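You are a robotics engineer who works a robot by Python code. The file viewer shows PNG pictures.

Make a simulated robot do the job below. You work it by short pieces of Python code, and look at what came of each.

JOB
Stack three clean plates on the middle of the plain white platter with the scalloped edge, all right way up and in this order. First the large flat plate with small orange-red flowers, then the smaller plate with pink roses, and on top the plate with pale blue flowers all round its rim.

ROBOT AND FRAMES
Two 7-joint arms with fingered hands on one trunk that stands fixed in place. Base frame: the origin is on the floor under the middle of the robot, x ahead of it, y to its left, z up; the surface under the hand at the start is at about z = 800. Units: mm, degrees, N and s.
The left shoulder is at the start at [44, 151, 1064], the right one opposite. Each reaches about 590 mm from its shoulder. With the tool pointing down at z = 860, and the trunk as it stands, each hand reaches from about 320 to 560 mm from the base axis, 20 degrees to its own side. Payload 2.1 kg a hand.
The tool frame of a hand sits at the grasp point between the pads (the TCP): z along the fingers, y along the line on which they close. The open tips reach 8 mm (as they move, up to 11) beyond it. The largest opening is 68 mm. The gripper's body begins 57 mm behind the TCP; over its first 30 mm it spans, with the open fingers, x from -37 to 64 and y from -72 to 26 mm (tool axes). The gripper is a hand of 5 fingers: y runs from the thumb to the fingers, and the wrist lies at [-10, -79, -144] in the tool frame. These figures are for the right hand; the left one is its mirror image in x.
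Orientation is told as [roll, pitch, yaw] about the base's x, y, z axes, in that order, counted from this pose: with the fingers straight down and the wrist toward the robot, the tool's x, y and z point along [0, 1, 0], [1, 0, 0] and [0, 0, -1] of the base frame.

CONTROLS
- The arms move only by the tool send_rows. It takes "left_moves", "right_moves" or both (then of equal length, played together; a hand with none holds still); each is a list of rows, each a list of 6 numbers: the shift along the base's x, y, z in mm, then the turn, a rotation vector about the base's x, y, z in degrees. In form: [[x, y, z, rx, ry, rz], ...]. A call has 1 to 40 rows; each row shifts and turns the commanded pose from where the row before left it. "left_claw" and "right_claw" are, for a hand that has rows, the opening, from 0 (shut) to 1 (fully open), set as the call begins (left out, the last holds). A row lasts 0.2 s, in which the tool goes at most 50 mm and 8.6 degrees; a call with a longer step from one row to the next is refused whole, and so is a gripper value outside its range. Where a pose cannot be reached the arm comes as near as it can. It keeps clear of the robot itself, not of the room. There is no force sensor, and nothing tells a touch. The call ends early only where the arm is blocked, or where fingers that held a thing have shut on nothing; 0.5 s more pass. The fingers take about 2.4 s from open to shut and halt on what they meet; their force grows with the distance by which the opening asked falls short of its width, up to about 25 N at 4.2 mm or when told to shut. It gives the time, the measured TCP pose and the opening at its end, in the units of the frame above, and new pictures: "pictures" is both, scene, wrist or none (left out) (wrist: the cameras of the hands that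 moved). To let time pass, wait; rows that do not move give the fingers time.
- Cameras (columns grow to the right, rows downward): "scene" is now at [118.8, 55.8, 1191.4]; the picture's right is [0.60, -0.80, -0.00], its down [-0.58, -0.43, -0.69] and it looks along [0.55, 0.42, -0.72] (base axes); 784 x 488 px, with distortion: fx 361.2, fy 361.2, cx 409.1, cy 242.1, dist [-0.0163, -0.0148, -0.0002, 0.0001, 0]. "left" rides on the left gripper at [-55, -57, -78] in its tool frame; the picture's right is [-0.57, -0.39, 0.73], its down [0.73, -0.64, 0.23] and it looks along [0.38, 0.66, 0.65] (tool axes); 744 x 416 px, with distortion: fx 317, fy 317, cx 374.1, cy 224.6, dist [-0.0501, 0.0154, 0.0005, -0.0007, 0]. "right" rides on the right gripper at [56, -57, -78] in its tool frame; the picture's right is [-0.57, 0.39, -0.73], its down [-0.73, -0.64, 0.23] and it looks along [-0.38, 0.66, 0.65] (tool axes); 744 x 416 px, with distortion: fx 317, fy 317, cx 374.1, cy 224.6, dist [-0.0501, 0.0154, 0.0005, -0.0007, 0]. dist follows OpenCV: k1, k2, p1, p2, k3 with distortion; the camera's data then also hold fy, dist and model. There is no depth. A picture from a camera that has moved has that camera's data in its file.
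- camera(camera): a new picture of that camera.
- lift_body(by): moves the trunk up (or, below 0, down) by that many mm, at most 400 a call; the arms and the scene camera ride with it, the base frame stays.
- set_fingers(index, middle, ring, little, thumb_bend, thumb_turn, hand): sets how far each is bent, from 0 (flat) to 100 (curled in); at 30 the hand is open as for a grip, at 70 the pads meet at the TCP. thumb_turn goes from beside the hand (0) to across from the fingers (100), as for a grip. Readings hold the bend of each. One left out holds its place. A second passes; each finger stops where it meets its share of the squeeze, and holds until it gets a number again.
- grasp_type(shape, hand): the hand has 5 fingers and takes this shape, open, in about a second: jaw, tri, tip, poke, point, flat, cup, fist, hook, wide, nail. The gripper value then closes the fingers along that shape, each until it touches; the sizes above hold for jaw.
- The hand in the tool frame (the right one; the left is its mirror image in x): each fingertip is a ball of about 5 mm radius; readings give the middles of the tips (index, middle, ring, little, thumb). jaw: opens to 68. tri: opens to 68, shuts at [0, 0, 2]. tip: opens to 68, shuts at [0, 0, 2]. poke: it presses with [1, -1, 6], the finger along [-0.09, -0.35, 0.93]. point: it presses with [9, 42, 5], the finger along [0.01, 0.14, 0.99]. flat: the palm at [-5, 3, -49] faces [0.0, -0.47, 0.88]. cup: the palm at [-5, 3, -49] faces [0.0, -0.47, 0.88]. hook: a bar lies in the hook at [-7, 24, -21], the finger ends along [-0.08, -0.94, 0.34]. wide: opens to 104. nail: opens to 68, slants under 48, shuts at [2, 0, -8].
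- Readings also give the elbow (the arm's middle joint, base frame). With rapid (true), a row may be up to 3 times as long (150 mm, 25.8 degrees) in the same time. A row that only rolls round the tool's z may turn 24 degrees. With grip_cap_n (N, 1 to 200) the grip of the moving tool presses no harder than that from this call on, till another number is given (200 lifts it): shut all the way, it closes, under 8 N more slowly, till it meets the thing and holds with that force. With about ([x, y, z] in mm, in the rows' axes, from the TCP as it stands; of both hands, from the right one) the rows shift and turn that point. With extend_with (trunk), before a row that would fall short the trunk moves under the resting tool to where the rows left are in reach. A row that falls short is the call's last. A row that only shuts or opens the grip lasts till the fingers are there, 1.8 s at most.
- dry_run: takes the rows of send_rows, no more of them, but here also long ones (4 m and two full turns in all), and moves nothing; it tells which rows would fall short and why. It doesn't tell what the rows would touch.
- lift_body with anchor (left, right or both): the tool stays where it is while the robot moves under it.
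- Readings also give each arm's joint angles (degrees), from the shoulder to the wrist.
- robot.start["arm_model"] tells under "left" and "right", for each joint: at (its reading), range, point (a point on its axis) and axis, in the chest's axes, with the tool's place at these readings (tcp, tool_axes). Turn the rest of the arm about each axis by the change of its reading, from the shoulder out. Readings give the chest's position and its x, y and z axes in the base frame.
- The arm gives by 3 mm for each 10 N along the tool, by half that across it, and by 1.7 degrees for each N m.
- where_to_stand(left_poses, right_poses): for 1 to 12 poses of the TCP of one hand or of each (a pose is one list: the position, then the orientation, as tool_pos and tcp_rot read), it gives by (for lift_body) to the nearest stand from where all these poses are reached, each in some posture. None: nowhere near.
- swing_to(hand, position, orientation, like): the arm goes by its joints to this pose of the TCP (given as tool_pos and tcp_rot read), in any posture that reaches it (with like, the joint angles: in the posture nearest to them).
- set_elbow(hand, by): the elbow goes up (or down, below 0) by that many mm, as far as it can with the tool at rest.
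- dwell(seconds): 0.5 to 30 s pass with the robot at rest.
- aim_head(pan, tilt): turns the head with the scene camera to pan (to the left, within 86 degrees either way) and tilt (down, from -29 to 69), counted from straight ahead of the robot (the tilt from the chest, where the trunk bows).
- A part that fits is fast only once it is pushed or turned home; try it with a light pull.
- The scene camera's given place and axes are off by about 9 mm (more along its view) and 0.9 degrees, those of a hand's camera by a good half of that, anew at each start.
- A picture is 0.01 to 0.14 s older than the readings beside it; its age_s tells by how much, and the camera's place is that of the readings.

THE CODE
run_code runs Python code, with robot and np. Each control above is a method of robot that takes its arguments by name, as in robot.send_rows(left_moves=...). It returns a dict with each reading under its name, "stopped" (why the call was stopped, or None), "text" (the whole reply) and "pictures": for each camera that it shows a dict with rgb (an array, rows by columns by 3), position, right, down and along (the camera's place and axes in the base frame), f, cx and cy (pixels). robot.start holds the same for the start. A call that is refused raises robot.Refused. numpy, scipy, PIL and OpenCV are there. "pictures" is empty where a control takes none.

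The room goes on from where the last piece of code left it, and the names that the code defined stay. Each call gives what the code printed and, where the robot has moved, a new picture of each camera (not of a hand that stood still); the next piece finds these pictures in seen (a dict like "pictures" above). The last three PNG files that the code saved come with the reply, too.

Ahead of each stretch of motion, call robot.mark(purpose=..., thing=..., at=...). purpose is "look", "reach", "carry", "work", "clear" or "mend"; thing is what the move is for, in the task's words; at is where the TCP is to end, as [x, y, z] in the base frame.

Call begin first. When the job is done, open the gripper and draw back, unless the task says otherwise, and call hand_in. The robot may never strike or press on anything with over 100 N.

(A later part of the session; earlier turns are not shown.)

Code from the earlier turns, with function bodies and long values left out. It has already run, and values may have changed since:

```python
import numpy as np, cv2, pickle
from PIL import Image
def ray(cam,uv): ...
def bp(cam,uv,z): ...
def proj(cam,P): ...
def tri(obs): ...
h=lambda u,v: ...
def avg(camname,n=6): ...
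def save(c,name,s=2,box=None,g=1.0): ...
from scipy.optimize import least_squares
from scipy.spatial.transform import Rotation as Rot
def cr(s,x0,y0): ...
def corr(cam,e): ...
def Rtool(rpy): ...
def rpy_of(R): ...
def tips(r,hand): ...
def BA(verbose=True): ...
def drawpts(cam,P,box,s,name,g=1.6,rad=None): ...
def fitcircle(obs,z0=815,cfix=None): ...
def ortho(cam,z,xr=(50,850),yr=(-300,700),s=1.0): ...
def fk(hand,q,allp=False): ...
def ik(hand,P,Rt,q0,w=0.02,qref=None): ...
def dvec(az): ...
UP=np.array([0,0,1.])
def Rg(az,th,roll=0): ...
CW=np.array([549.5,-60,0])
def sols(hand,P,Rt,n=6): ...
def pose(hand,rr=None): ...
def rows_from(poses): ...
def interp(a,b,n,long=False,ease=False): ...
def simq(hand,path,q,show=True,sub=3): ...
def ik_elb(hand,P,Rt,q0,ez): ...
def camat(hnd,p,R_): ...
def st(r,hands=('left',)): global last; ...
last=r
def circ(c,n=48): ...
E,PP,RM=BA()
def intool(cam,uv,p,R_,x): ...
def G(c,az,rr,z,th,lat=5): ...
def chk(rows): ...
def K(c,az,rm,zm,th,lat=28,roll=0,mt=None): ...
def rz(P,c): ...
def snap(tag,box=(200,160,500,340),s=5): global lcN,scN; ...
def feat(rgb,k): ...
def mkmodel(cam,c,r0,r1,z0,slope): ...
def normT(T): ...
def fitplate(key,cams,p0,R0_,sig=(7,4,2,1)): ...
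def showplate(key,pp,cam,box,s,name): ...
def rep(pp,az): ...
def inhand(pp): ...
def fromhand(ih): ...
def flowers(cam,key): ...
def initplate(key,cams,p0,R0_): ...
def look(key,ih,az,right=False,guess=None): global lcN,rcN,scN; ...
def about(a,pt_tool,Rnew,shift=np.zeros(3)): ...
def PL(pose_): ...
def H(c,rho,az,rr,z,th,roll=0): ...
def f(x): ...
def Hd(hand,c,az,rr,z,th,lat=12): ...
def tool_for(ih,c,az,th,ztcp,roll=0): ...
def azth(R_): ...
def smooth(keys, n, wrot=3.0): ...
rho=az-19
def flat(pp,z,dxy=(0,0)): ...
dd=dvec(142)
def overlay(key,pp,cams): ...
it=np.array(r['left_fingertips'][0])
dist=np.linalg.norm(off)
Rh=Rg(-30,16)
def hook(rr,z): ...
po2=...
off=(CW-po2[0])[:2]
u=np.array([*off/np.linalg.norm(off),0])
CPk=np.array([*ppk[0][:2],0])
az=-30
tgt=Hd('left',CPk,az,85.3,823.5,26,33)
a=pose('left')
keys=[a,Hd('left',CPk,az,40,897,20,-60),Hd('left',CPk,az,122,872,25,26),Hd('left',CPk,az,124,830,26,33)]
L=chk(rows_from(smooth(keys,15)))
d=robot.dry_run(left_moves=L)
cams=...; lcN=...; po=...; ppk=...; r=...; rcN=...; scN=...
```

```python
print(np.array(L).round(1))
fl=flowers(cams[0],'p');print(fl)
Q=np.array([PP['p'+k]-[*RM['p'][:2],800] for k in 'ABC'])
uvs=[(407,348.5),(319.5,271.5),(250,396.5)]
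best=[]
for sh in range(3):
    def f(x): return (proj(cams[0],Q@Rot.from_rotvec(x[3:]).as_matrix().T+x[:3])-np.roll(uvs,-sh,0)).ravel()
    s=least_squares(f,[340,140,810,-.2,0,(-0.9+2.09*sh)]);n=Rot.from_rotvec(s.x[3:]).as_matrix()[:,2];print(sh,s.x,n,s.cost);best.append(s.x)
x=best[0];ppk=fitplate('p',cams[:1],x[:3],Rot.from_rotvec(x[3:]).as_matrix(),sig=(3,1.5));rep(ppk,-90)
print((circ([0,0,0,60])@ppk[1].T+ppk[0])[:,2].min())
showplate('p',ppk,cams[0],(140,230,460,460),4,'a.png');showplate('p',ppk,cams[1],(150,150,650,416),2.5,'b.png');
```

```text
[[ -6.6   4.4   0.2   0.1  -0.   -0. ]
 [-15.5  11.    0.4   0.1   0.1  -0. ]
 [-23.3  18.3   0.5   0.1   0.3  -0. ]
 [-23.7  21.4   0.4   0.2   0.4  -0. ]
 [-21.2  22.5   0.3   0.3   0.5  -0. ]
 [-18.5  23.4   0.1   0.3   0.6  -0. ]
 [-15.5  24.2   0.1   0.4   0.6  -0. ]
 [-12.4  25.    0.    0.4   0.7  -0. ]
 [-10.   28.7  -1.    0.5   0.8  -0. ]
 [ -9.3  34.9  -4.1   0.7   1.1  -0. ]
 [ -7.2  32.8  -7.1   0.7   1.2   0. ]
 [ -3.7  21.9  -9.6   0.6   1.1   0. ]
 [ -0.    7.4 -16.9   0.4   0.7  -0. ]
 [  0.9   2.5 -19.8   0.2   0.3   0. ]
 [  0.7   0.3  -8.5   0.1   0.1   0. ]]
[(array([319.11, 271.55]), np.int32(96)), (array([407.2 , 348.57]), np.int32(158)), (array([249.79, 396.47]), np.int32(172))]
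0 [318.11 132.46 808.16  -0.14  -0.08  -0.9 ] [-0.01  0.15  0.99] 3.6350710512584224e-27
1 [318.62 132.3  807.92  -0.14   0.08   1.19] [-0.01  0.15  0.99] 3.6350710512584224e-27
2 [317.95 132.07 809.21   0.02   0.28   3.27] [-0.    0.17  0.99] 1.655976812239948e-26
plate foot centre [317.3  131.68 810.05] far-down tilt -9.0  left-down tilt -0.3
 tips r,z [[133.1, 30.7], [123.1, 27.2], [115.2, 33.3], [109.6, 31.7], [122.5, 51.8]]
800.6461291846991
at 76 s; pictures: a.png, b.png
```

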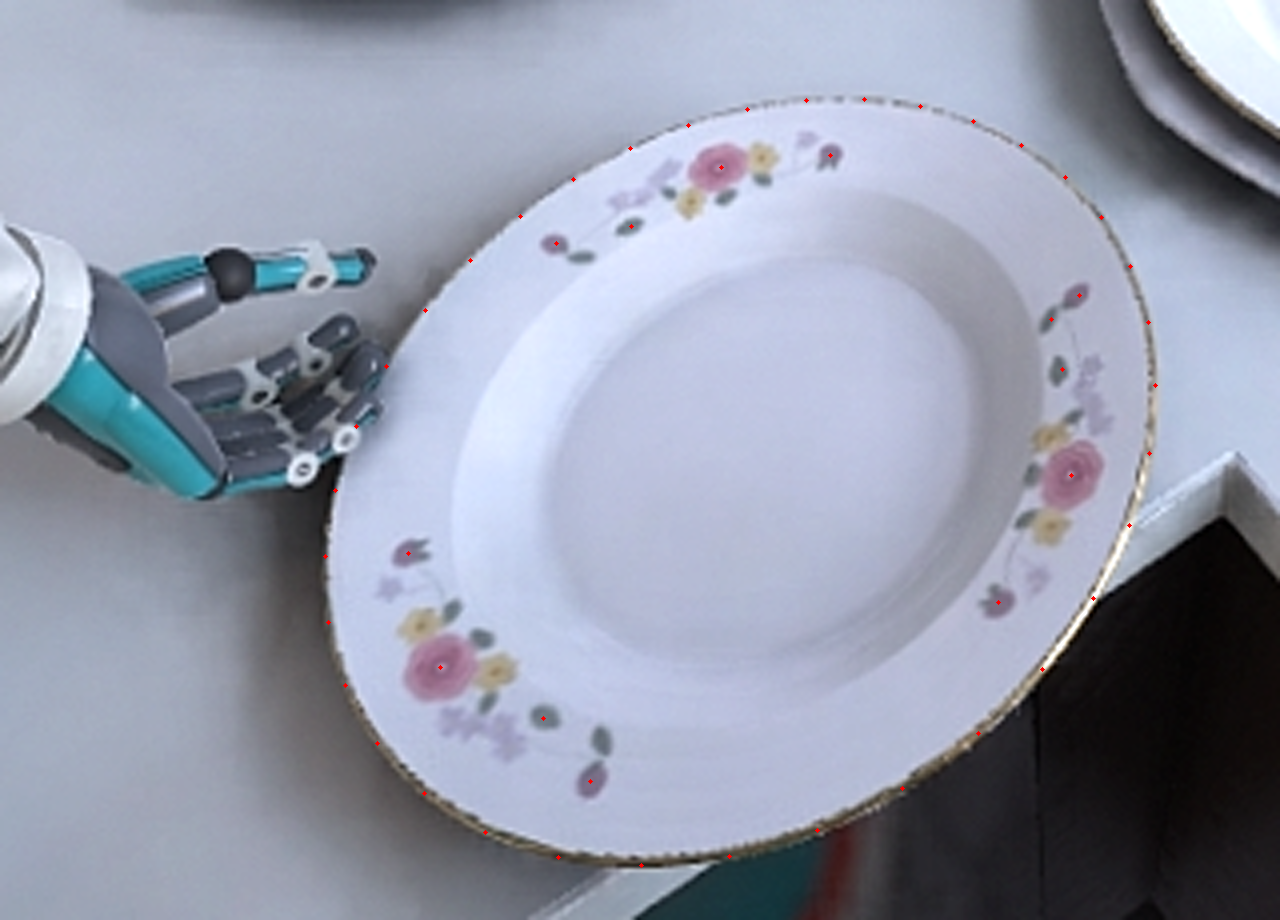

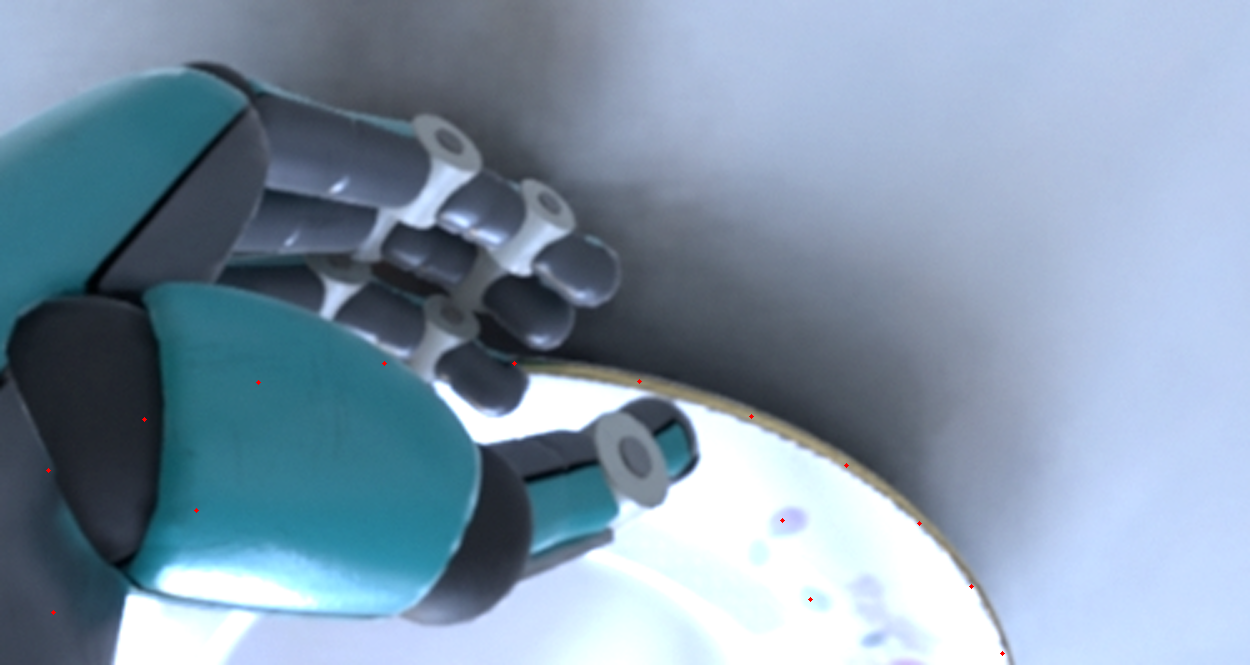

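```python
robot.mark(purpose='mend',thing='smaller plate with pink roses',at=[325,266,862])
r=robot.send_rows(left_moves=[[0,0,z_,0,0,0] for z_ in (2,3,3,3,3,3,3,4)]+[[-5,3,7,0,0,0]]);st(r)
ppk,ih=look('p',None,-40,guess=flat(ppk,800))
print(robot.dry_run(left_moves=rows_from([pose('left'),Hd('left',ppk[0],-42,126,862,26,33),Hd('left',ppk[0],-42,124,830,26,33),Hd('left',ppk[0],-42,85,823,26,33),Hd('left',ppk[0],-42,85,848,-11,33),Hd('left',ppk[0]+[30,10,0],-42,85,895,-9,33),Hd('left',CW,-33,85,900,-8,26)]))['text'])
```

```text
t 79.4 stopped None
left [326.2 262.5 861.9] az -29.9 th 25.8 roll -0.1 w 14.9 bend [61.0, 61.0, 61.0, 61.0, 61.0, 100.0]
  tips [[-3.8, 11.8, 2.8], [7.5, 12.3, 2.0], [18.4, 12.2, 1.0], [28.1, 14.1, -8.2], [-0.2, -13.0, 1.8]]
  q [33.5, 94.7, -49.5, 120.5, -97.3, 41.7, -1.3] elbow [57.2, 367.7, 1069.8] chest [27.7, 1.2, 1066.0]
plate foot centre [319.98 130.32 799.96] far-down tilt 0.3  left-down tilt -0.2
 tips r,z [[137.2, 49.3], [127.8, 49.2], [118.9, 49.8], [116.6, 52.1], [129.8, 72.1]]
 in hand [117.76  29.26  81.39] [  0.2  -25.59] lowest foot z 799.6
every row is in reach
left fingertips at the last pose, as now bent (base frame): [[497.0, 10.0, 888.0], [491.0, -1.0, 888.0], [484.0, -8.0, 888.0], [472.0, -12.0, 885.0], [492.0, 8.0, 913.0]]
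at 79 s; pictures: scene, left, a.png, b.png
```

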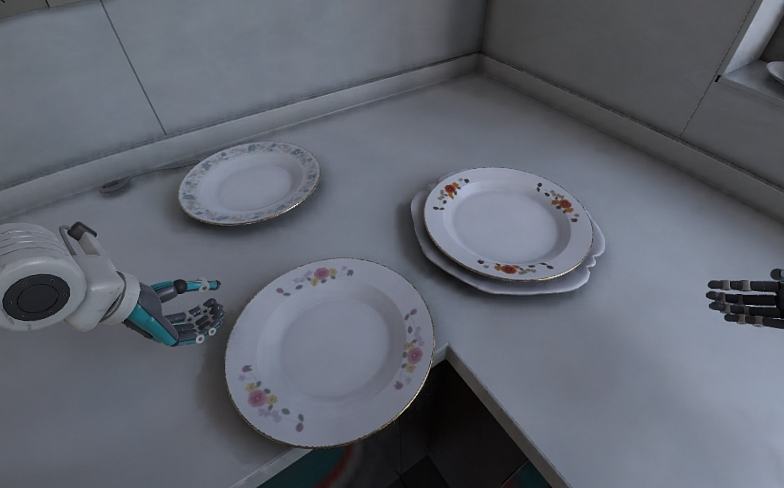

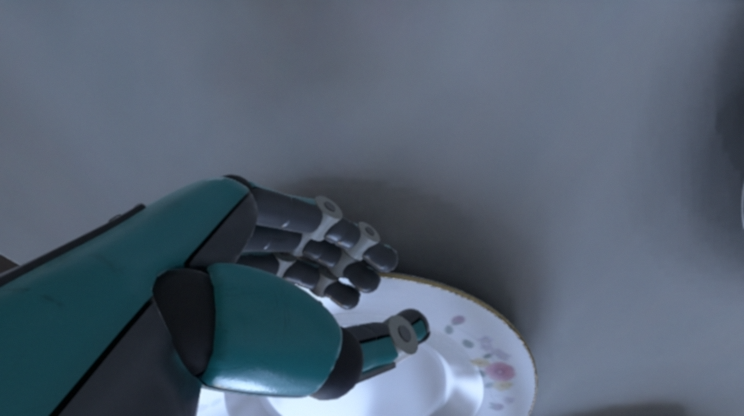

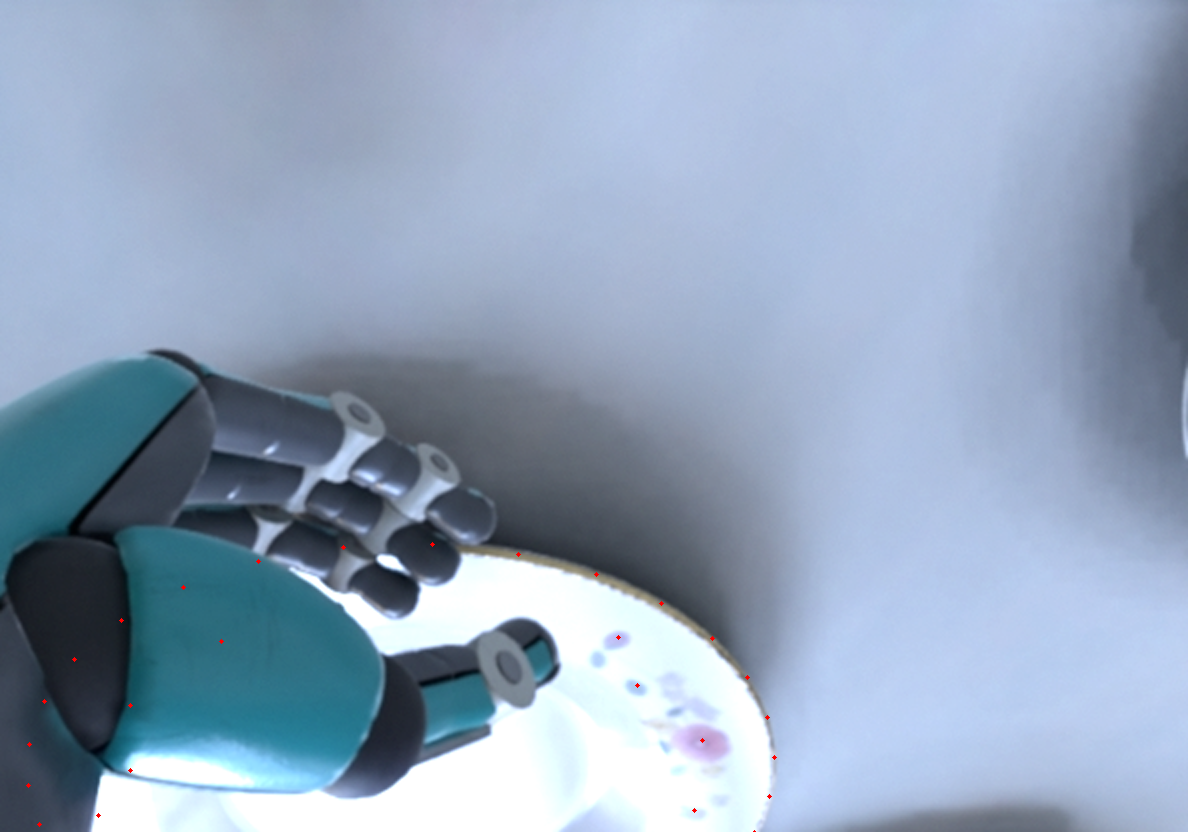

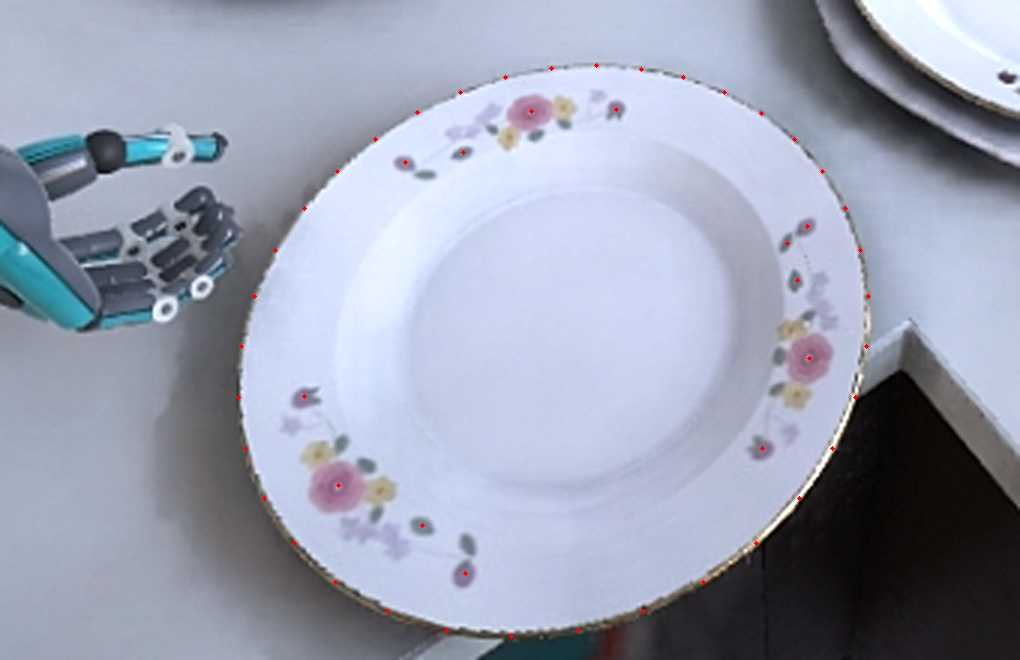

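```python
CPk=np.array([*ppk[0][:2],0]);az=-42
for ez in (1060,1010,960):
    print(ez,[ik_elb('left',*Hd('left',CPk,az,85,z_,t_,33),np.array(last['left_joint angles']),ez)[0].round(0) for z_,t_ in ((823,26),(848,-11))])
tgt=Hd('left',CPk,az,85.3,823.3,26,33)
robot.mark(purpose='reach',thing='smaller plate with pink roses',at=[float(v) for v in tgt[0]])
r=robot.set_elbow(hand='left',by=-110);st(r)
a=pose('left')
keys=[a,Hd('left',CPk,az,124,856,26,42),Hd('left',CPk,az,122,831,26,33)]
L=chk(rows_from(smooth(keys,8)))
d=robot.dry_run(left_moves=L);print(d['text'])
if 'every row is in reach' in d['text']:
    r=robot.send_rows(left_moves=L);st(r)
    ppk,ih=look('p',None,az,guess=ppk)
```

```text
1060 [array([  30.,   93.,  -59.,  130., -113.,   35.,    2.]), array([ 211.,   85., -261.,  120., -126.,  -23.,    3.])]
1010 [array([ 147.,  105., -167.,  130., -113.,   51.,   -8.]), array([ 125.,  111., -160.,  120., -205.,  -16.,   73.])]
960 [array([ 157.,  121., -167.,  130., -115.,   67.,  -16.]), array([ 138.,  129., -159.,  120., -248.,  -32.,  108.])]
t 82.0 stopped None
left [326.2 262.5 861.8] az -29.9 th 25.8 roll -0.1 w 14.9 bend [61.0, 61.0, 61.0, 61.0, 61.0, 100.0]
  tips [[-3.8, 11.8, 2.8], [7.5, 12.3, 2.0], [18.4, 12.2, 1.0], [28.1, 14.1, -8.2], [-0.2, -13.0, 1.8]]
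  q [90.1, 94.0, -102.4, 120.8, -98.4, 46.7, -2.3] elbow [54.9, 371.0, 1054.9] chest [27.7, -0.2, 1063.0]
every row is in reach
left fingertips at the last pose, as now bent (base frame): [[251.0, 242.0, 819.0], [244.0, 232.0, 819.0], [236.0, 226.0, 819.0], [222.0, 225.0, 822.0], [256.0, 232.0, 842.0]]
t 84.1 stopped None
left [249.9 236.2 831.1] az -41.8 th 25.9 roll -0.0 w 14.9 bend [61.0, 61.0, 61.0, 61.0, 61.0, 100.0]
  tips [[-3.8, 11.8, 2.8], [7.5, 12.3, 2.0], [18.4, 12.2, 1.0], [28.1, 14.1, -8.2], [-0.2, -13.0, 1.8]]
  q [82.2, 105.6, -109.7, 133.7, -104.7, 37.3, -13.8] elbow [6.1, 366.6, 1060.4] chest [27.3, -0.2, 1063.2]
plate foot centre [319.05 129.92 801.67] far-down tilt 0.3  left-down tilt 0.0
 tips r,z [[130.4, 17.0], [128.6, 16.9], [127.8, 17.4], [136.1, 19.6], [120.0, 39.8]]
 in hand [ 33.14 -27.01 122.94] [ -0.07 -25.61] lowest foot z 801.4
at 84 s; pictures: scene, left, a.png, b.png
```

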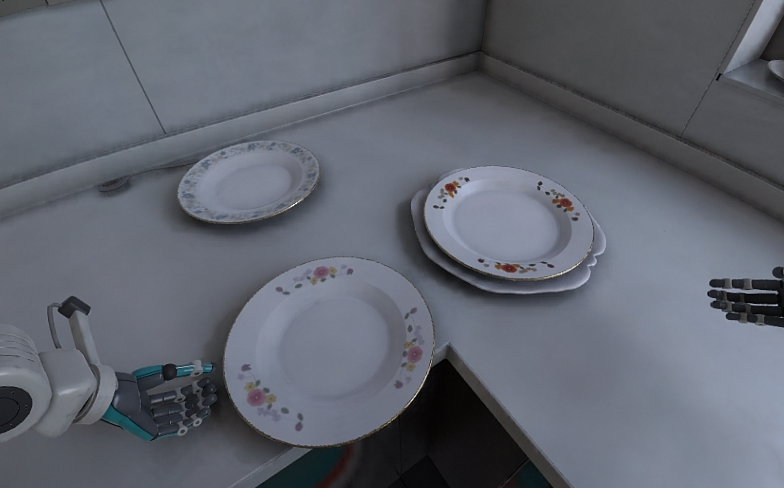

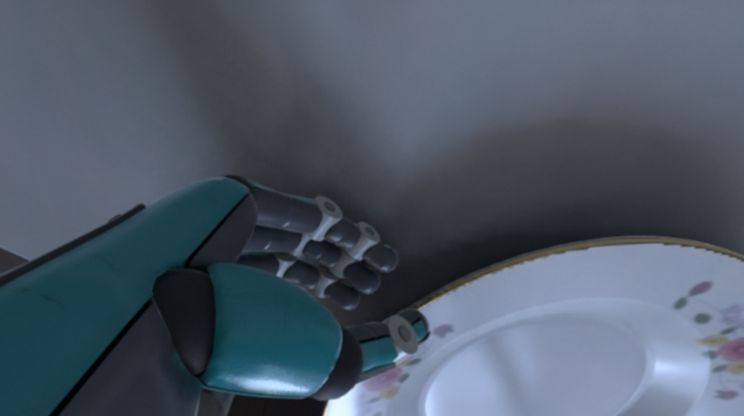

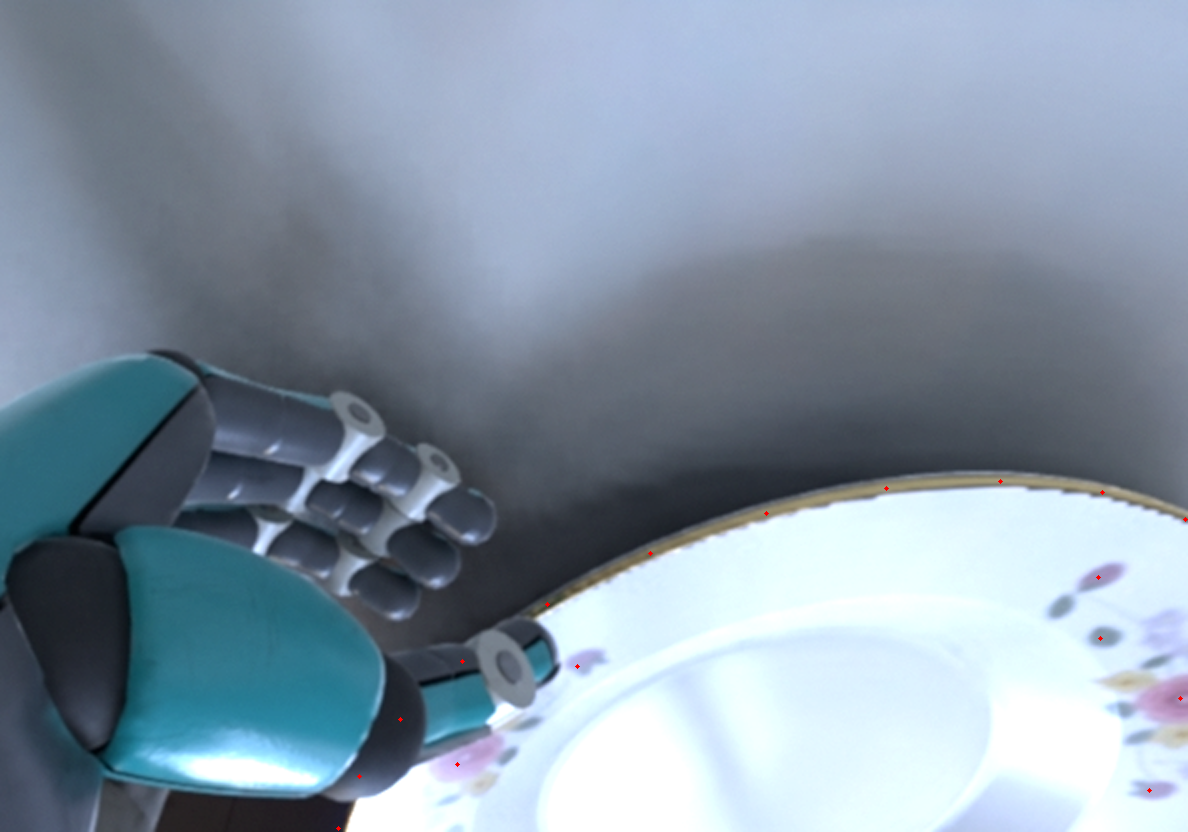

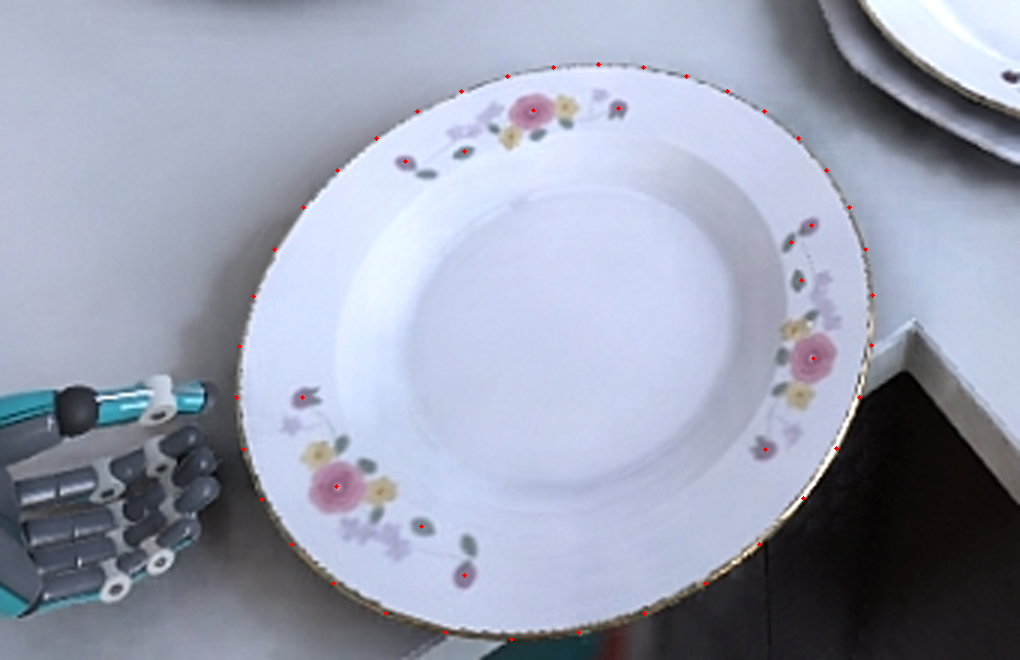

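```python
a=pose('left');k=[a,tgt,(tgt[0]+UP*25,Rg(az,-9)),Hd('left',CPk+[30,10,0],-41,85,900,-8,30),Hd('left',[470,40],-36,85,905,-7,28),Hd('left',CW,-32,85,900,-6,26),Hd('left',CW,-27,85,868,4,26),Hd('left',CW,-27,85,868,27,26)]
print(robot.dry_run(left_moves=rows_from(k))['text'])
path=[a]
for p_,q_ in zip(k[:-1],k[1:]): path+=interp(p_,q_,4)
simq('left',path,last['left_joint angles']);
```

```text
every row is in reach
left fingertips at the last pose, as now bent (base frame): [[485.0, 7.0, 856.0], [480.0, -4.0, 856.0], [474.0, -12.0, 856.0], [462.0, -17.0, 859.0], [493.0, -1.0, 878.0]]
1 [  82.  101. -110.  132. -108.   37.   -9.] 0.0 elb [  23.  370. 1061.] wr [180. 286. 963.]
2 [  83.   98. -111.  132. -110.   37.   -6.] 0.0 elb [  33.  371. 1058.] wr [187. 280. 961.]
3 [  83.   96. -111.  131. -111.   37.   -3.] 0.0 elb [  44.  371. 1055.] wr [195. 274. 959.]
4 [  83.   93. -111.  130. -113.   38.    1.] 0.0 elb [  55.  370. 1053.] wr [202. 268. 958.]
5 [  82.   96. -113.  129. -111.   25.   -6.] 0.0 elb [  40.  371. 1055.] wr [187. 281. 948.]
6 [  79.   98. -115.  127. -100.   12.  -20.] 0.0 elb [  32.  370. 1057.] wr [175. 292. 935.]
7 [ 111.  105. -146.  125.  -66.   12.  -61.] 0.1 elb [   9.  366. 1034.] wr [165. 301. 921.]
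8 [ 104.  101. -146.  121.   16.   14. -143.] 0.3 elb [  18.  368. 1040.] wr [157. 308. 904.]
9 [  96.  101. -134.  122.   11.   12. -134.] 0.0 elb [  19.  369. 1047.] wr [164. 309. 918.]
10 [  87.  101. -122.  124.    4.   12. -125.] 0.0 elb [  20.  369. 1055.] wr [170. 310. 931.]
11 [  78.  101. -111.  125.   -2.   11. -115.] 0.0 elb [  22.  370. 1062.] wr [177. 311. 945.]
12 [  69.  102.  -99.  125.   -8.   11. -106.] 0.0 elb [  24.  370. 1070.] wr [183. 312. 958.]
13 [ 25.  94. -53. 126. -16.   1. -92.] 0.2 elb [  59.  370. 1066.] wr [209. 283. 960.]
14 [   1.   70.  -13.  125. -113.   27.   -4.] 0.1 elb [ 61. 355. 984.] wr [236. 253. 962.]
15 [  16.   57.  -21.  121. -123.   40.   -0.] 0.0 elb [ 89. 328. 943.] wr [262. 224. 964.]
16 [  26.   46.  -26.  115. -130.   47.    2.] 0.0 elb [120. 299. 922.] wr [289. 194. 966.]
17 [  32.   37.  -30.  111. -137.   51.    5.] 0.0 elb [142. 273. 911.] wr [306. 165. 965.]
18 [  37.   29.  -33.  105. -143.   53.    6.] 0.0 elb [162. 246. 906.] wr [323. 137. 965.]
19 [  41.   22.  -36.   97. -148.   53.    7.] 0.0 elb [180. 219. 906.] wr [340. 108. 964.]
20 [  46.   15.  -38.   88. -152.   52.    8.] 0.0 elb [196. 191. 912.] wr [358.  79. 964.]
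21 [  46.   13.  -39.   87. -154.   55.   10.] 0.0 elb [197. 187. 911.] wr [357.  73. 962.]
22 [  46.   12.  -39.   86. -155.   57.   12.] 0.0 elb [197. 182. 911.] wr [357.  67. 961.]
23 [  46.   11.  -40.   85. -157.   59.   13.] 0.0 elb [198. 178. 911.] wr [358.  62. 959.]
24 [  46.   10.  -40.   84. -158.   61.   15.] 0.0 elb [199. 173. 911.] wr [358.  56. 957.]
25 [  50.    9.  -40.   82. -155.   68.   14.] 0.0 elb [208. 168. 920.] wr [367.  51. 970.]
26 [  53.    7.  -41.   78. -153.   74.   13.] 0.0 elb [218. 162. 931.] wr [376.  46. 983.]
27 [  57.    5.  -41.   73. -151.   79.   12.] 0.0 elb [226. 154. 943.] wr [387.  41. 994.]
28 [  61.    3.  -41.   67. -149.   84.   10.] 0.0 elb [235. 144. 956.] wr [ 399.   35. 1004.]
at 84 s; pictures: scene
```

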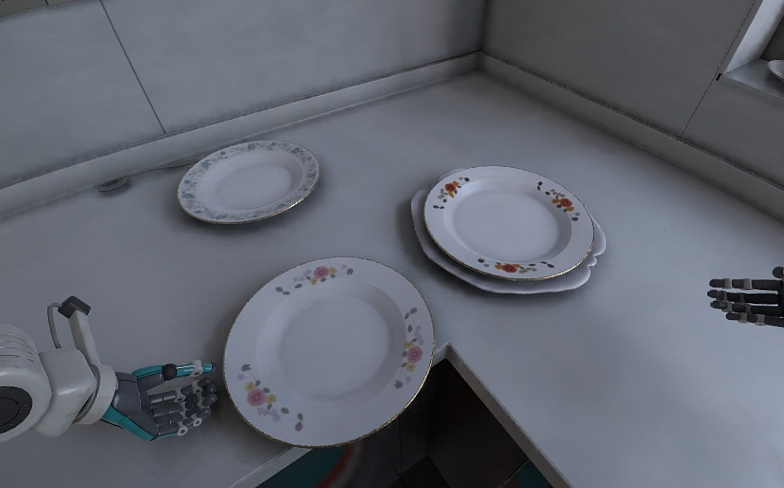

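```python
qc=np.array(last['left_joint angles']);p_now=fk('left',qc)[0];dp=pose('left')[0]-p_now
for z0,z1,rr1,ez in ((831,831,122,960),(831,850,128,960),(831,870,128,940),(880,880,128,950)):
    qs,_=ik('left',*Hd('left',CPk,az,122,z0,26,33),qc,qref=qc) if z0!=831 else (qc,0)
    qt,e=ik_elb('left',*Hd('left',CPk,az,rr1,z1,26,33),np.array([-25,50,35,134,-105,70,-25.]),ez);print(z0,z1,qt.round(0),e)
    for t in np.linspace(0,1,9)[1:]:
        p,R_,ps=fk('left',qs+(qt-qs)*t,True);p=p+dp;print('  ',p.round(0),'r',np.linalg.norm(p[:2]-CPk[:2]).round(0),np.round(azth(R_)),ps[3].round(0))
```

```text
831 831 [ -37.   52.   31.  132. -110.   71.  -26.] 1.775233385556212e-05
   [261. 219. 834.] r 107.0 [-50.  29.] [  35.  371. 1068.]
   [271. 193. 835.] r 79.0 [-57.  30.] [  59.  370. 1059.]
   [277. 165. 837.] r 55.0 [-63.  28.] [  75.  367. 1040.]
   [282. 144. 840.] r 41.0 [-65.  25.] [  79.  362. 1015.]
   [285. 137. 842.] r 36.0 [-64.  22.] [ 69. 356. 990.]
   [285. 150. 842.] r 40.0 [-59.  20.] [ 47. 349. 970.]
   [277. 184. 836.] r 69.0 [-52.  21.] [ 14. 341. 958.]
   [255. 236. 827.] r 124.0 [-42.  26.] [-25. 332. 960.]
831 850 [ -38.   51.   38.  135. -106.   76.  -26.] 2.230515063432714e-05
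   [262. 217. 836.] r 105.0 [-50.  29.] [  36.  371. 1068.]
   [272. 189. 840.] r 76.0 [-58.  30.] [  61.  370. 1058.]
   [278. 159. 844.] r 51.0 [-64.  28.] [  76.  367. 1039.]
   [282. 139. 850.] r 39.0 [-66.  25.] [  80.  362. 1014.]
   [284. 134. 856.] r 36.0 [-65.  21.] [ 69. 356. 989.]
   [284. 149. 857.] r 41.0 [-60.  20.] [ 46. 348. 968.]
   [275. 186. 853.] r 72.0 [-52.  21.] [ 12. 340. 957.]
   [250. 240. 846.] r 130.0 [-42.  26.] [-29. 330. 960.]
831 870 [ -29.   46.   40.  137. -105.   88.  -26.] 3.2066373245905985e-05
   [264. 215. 839.] r 101.0 [-50.  29.] [  38.  371. 1067.]
   [275. 184. 847.] r 70.0 [-59.  30.] [  64.  370. 1056.]
   [282. 154. 855.] r 44.0 [-64.  29.] [  82.  366. 1036.]
   [287. 133. 865.] r 33.0 [-67.  26.] [  86.  359. 1009.]
   [290. 130. 875.] r 30.0 [-66.  22.] [ 77. 352. 982.]
   [289. 148. 879.] r 35.0 [-61.  20.] [ 55. 343. 958.]
   [279. 186. 875.] r 69.0 [-53.  21.] [ 21. 332. 943.]
   [250. 240. 866.] r 130.0 [-42.  26.] [-21. 320. 940.]
880 880 [ -31.   49.   43.  138. -102.   87.  -24.] 3.578187225686684e-05
   [265. 218. 881.] r 104.0 [-50.  31.] [  25.  370. 1077.]
   [273. 192. 884.] r 77.0 [-58.  33.] [  54.  371. 1070.]
   [279. 164. 887.] r 53.0 [-64.  31.] [  75.  368. 1052.]
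   [282. 144. 892.] r 40.0 [-67.  28.] [  83.  364. 1025.]
   [284. 139. 896.] r 36.0 [-66.  24.] [ 77. 357. 996.]
   [284. 153. 895.] r 43.0 [-62.  22.] [ 56. 349. 970.]
   [275. 188. 888.] r 73.0 [-53.  22.] [ 22. 339. 954.]
   [250. 240. 876.] r 130.0 [-42.  26.] [-20. 327. 950.]
at 84 s; pictures: none, as the robot has not moved
```

```python
az=-58;a=pose('left');b=Hd('left',CPk,az,128,835,26,33)
q=simq('left',[a]+interp(a,b,4),last['left_joint angles'])
for ez in (1030,1000,970,945):
    q,e=ik_elb('left',*b,q,ez);print(q.round(0))
tgt=Hd('left',CPk,az,85.3,823.5,26,33)
simq('left',[b,tgt]+interp(tgt,(tgt[0]+UP*25,Rg(az,-9)),3)+[Hd('left',CPk+[30,10,0],-52,85,900,-8,30),Hd('left',[470,40],-40,85,905,-7,28)],q)
if q[1]<80:
    r=robot.send_rows(left_moves=chk(rows_from([a]+interp(a,b,5,ease=True))));st(r)
```

```text
1 [  83.  103. -109.  128.  -97.   38.  -24.] 0.0 elb [  18.  369. 1062.] wr [184. 302. 966.]
2 [  84.  101. -108.  124.  -90.   40.  -34.] 0.0 elb [  25.  370. 1061.] wr [196. 312. 967.]
3 [  85.   99. -107.  119.  -83.   43.  -43.] 0.0 elb [  34.  371. 1059.] wr [209. 322. 968.]
4 [  86.   96. -107.  114.  -78.   46.  -51.] 0.0 elb [  43.  371. 1057.] wr [222. 331. 969.]
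[ 132.  102. -146.  114.  -84.   55.  -49.]
[ 149.  110. -155.  114.  -90.   65.  -49.]
[ 158.  118. -157.  114.  -96.   75.  -49.]
[ 164.  126. -156.  114. -101.   83.  -50.]
1 [ 121.   84. -146.  115.  -83.   38.  -38.] 0.0 elb [  84.  367. 1061.] wr [244. 295. 958.]
2 [ 119.   89. -146.  112.  -64.   31.  -61.] 0.0 elb [  67.  369. 1052.] wr [231. 316. 944.]
3 [ 114.   90. -146.  108.  -32.   29.  -94.] 0.0 elb [  62.  369. 1049.] wr [220. 334. 926.]
4 [ 105.   87. -144.  102.    3.   35. -128.] 0.0 elb [  71.  369. 1048.] wr [213. 346. 904.]
5 [ 105.   97. -126.  111.  -27.   31.  -91.] 0.0 elb [  40.  370. 1049.] wr [219. 341. 958.]
6 [ 109.   57. -134.  111.  -17.  -11.  -72.] 0.0 elb [ 178.  325. 1078.] wr [300. 207. 966.]
at 84 s; pictures: none, as the robot has not moved
```

```python
az=-68;a=pose('left');b=Hd('left',CPk,az,124,836,26,33)
q=simq('left',[a]+interp(a,b,4),last['left_joint angles']);j2=q[1]
q,e=ik_elb('left',*b,np.array([-10,65,10,105,-80,70,-70.]),970);print(q.round(0))
tgt=Hd('left',CPk,az,85.3,823.5,26,33)
simq('left',[b,tgt]+interp(tgt,(tgt[0]+UP*25,Rg(az,-9)),3)+[Hd('left',CPk+[30,10,0],-60,85,900,-8,30),Hd('left',[470,40],-42,85,905,-7,28)],q)
if j2<87:
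    mid=Hd('left',CPk,-55,127,834,26,33)
    r=robot.send_rows(left_moves=chk(rows_from(smooth([a,mid,b],6))));st(r)
    if r['left_joint angles'][1]<88.5:
        r=robot.set_elbow(hand='left',by=-100);st(r)
    ppk,ih=look('p',None,az,guess=ppk)
```

```text
1 [  84.  101. -108.  126.  -93.   39.  -29.] 0.0 elb [  25.  370. 1061.] wr [193. 306. 966.]
2 [  86.   97. -107.  119.  -83.   43.  -42.] 0.0 elb [  40.  371. 1058.] wr [214. 319. 968.]
3 [  87.   92. -107.  111.  -75.   47.  -55.] 0.0 elb [  57.  370. 1055.] wr [237. 331. 969.]
4 [  87.   88. -106.  102.  -69.   52.  -66.] 0.0 elb [  76.  368. 1053.] wr [260. 342. 970.]
[ -1.  64.   6. 102. -92.  80. -61.]
1 [  8.  59.  -5. 104. -99.  80. -54.] 0.0 elb [ 73. 336. 950.] wr [274. 306. 958.]
2 [  3.  55.   4. 100. -90.  77. -64.] 0.0 elb [ 61. 331. 939.] wr [265. 329. 944.]
3 [  1.  50.   9.  95. -82.  78. -73.] 0.0 elb [ 56. 321. 926.] wr [257. 348. 926.]
4 [  1.  45.  12.  88. -74.  81. -82.] 0.0 elb [ 55. 309. 912.] wr [252. 361. 904.]
5 [ -1.  49.  19. 100. -75.  76. -65.] 0.0 elb [ 51. 321. 926.] wr [248. 357. 958.]
6 [  23.   31.   -9.  109. -121.   62.  -23.] 0.0 elb [123. 259. 890.] wr [306. 212. 966.]
at 84 s; pictures: none, as the robot has not moved
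```

```python
az=-75;a=pose('left');b=Hd('left',CPk,az,124,836,26,33)
tgt=Hd('left',CPk,az,85.3,823.5,26,33)
robot.mark(purpose='reach',thing='smaller plate with pink roses',at=[float(v) for v in tgt[0]])
mid=Hd('left',CPk,-58,127,834,26,33)
r=robot.send_rows(left_moves=chk(rows_from(smooth([a,mid,b],7))));st(r)
if r['left_joint angles'][1]<88:
    r=robot.set_elbow(hand='left',by=-95);st(r)
ppk,ih=look('p',None,az,guess=ppk)
```

```text
t 86.0 stopped None
left [322.8 259.9 836. ] az -75.6 th 26.0 roll 0.4 w 14.9 bend [61.0, 61.0, 61.0, 61.0, 61.0, 100.0]
  tips [[-3.8, 11.8, 2.8], [7.5, 12.3, 2.0], [18.4, 12.2, 1.0], [28.1, 14.1, -8.2], [-0.2, -13.0, 1.8]]
  q [85.5, 81.9, -101.3, 93.3, -64.6, 58.9, -76.0] elbow [97.4, 362.9, 1046.6] chest [28.1, -0.1, 1063.2]
t 88.2 stopped None
left [322.7 259.6 835.8] az -75.3 th 26.0 roll 0.4 w 14.9 bend [61.0, 61.0, 61.0, 61.0, 61.0, 100.0]
  tips [[-3.8, 11.8, 2.8], [7.5, 12.3, 2.0], [18.4, 12.2, 1.0], [28.1, 14.1, -8.2], [-0.2, -13.0, 1.8]]
  q [13.5, 59.9, -1.4, 93.4, -94.1, 89.1, -69.8] elbow [84.6, 338.6, 954.8] chest [28.0, -0.2, 1062.9]
plate foot centre [319.13 129.45 801.45] far-down tilt -0.6  left-down tilt 0.1
 tips r,z [[133.6, 23.9], [131.5, 23.9], [130.4, 24.5], [138.4, 26.9], [122.8, 46.5]]
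 in hand [ 36.66 -23.6  127.4 ] [  0.34 -26.59] lowest foot z 800.8
at 88 s; pictures: scene, left, a.png, b.png
```

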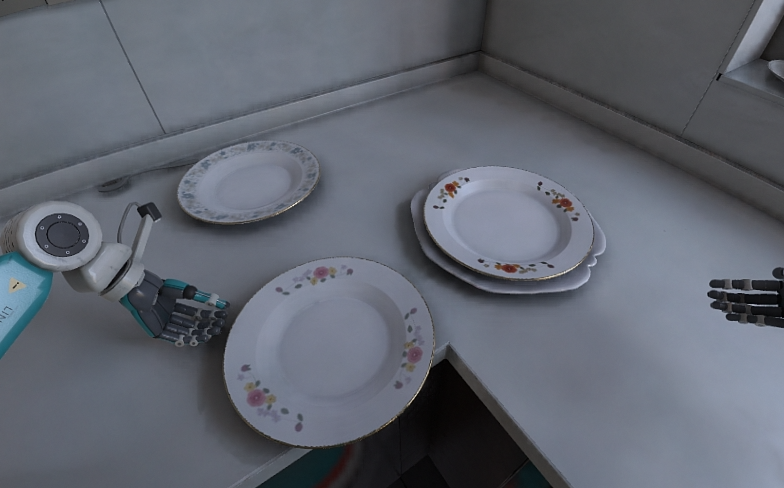

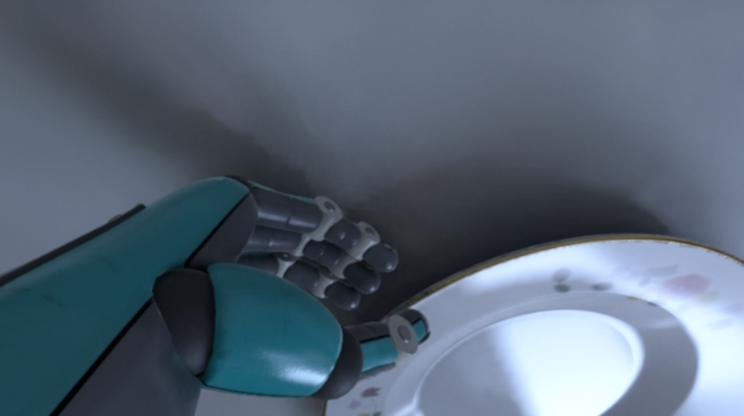

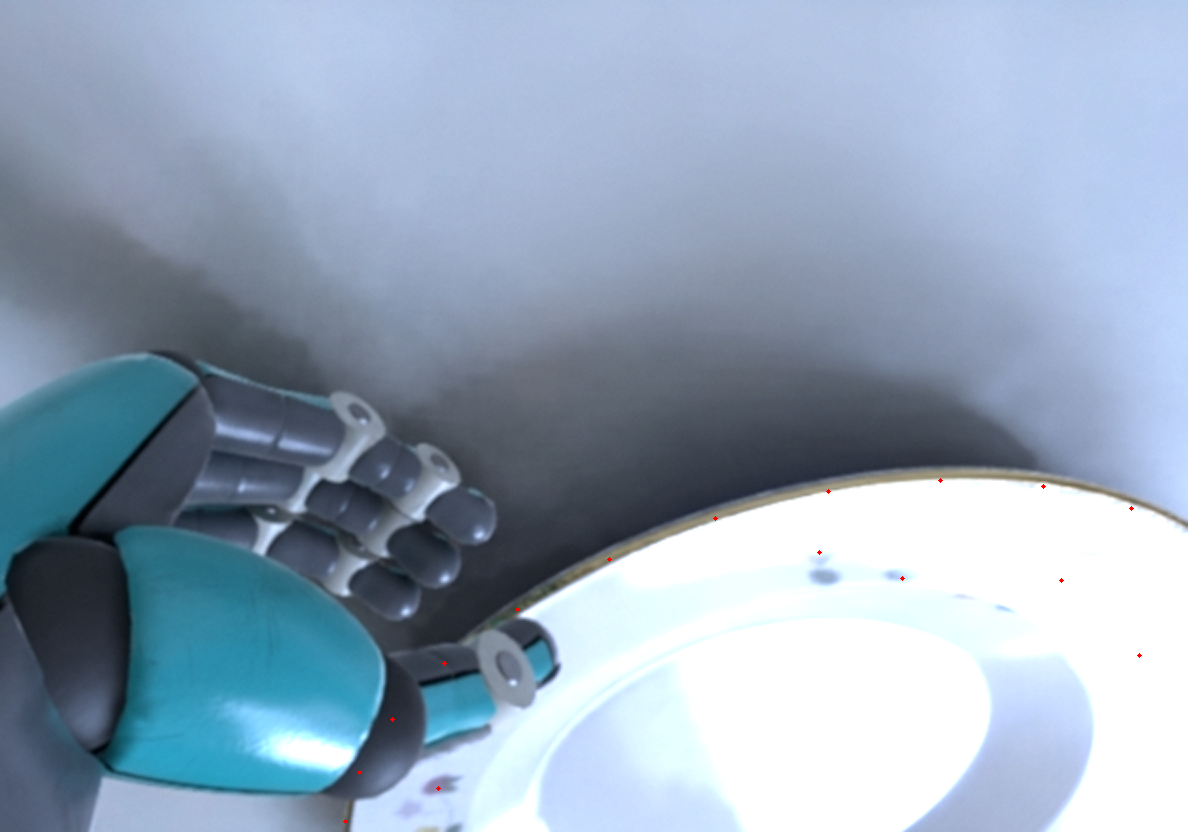

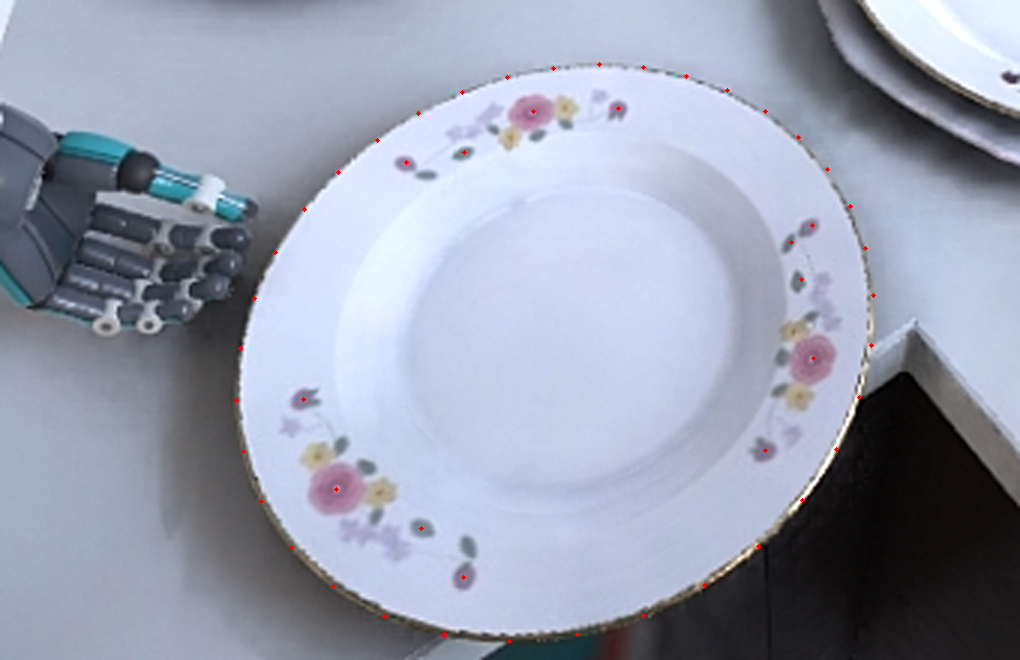

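```python
CPk=np.array([319.4,130.0,0]);az=-73
tgt=Hd('left',CPk,az,85.5,824,26,33)
a=pose('left')
r=robot.send_rows(left_moves=chk(rows_from(smooth([a,Hd('left',CPk,az,112,829,26,33),tgt],6))));st(r);print(rz(tips(r,'left'),CPk))
e=tgt[0]-pose('left')[0];print('err',e)
if r['stopped'] is None and np.linalg.norm(e)<5:
    r=robot.send_rows(left_moves=[[*(e+dvec(az)*0.8),0,0,0],[0,0,-1.5,0,0,0],[0]*6],left_claw=0,grip_cap_n=16);st(r)
ppk,ih=look('p',None,az,guess=ppk)
```

```text
t 89.9 stopped None
left [324.3 220.7 824.3] az -72.9 th 26.1 roll -0.5 w 14.9 bend [61.0, 61.0, 61.0, 61.0, 61.0, 100.0]
  tips [[-3.8, 11.8, 2.8], [7.5, 12.3, 2.0], [18.4, 12.2, 1.0], [28.1, 14.1, -8.2], [-0.2, -13.0, 1.8]]
  q [12.0, 56.6, -4.7, 102.3, -99.3, 84.4, -59.8] elbow [79.6, 330.9, 942.0] chest [27.9, -0.4, 1063.1]
[[ 94.72 812.5 ]
 [ 92.07 812.31]
 [ 90.73 812.75]
 [ 98.98 815.01]
 [ 84.02 835.18]]
err [ 1.66  0.71 -0.3 ]
t 90.9 stopped None
left [325.6 220.6 821.8] az -73.0 th 26.0 roll -0.5 w 0.0 bend [67.0, 66.0, 65.0, 65.0, 70.0, 100.0]
  tips [[-3.9, 6.1, 2.5], [7.2, 7.2, 4.1], [17.5, 8.7, 0.4], [28.2, 11.0, -7.4], [0.0, -3.7, 2.2]]
  q [12.4, 56.2, -5.2, 101.5, -99.6, 84.2, -60.3] elbow [80.7, 329.4, 942.9] chest [28.0, -0.1, 1063.0]
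plate foot centre [320.46 128.4  800.44] far-down tilt -0.9  left-down tilt -0.1
 tips r,z [[93.9, 16.1], [89.4, 14.3], [91.1, 14.6], [98.1, 16.0], [88.6, 25.0]]
 in hand [ 31.73 -19.08  87.25] [ -0.43 -26.88] lowest foot z 799.5
at 91 s; pictures: scene, left, a.png, b.png
```

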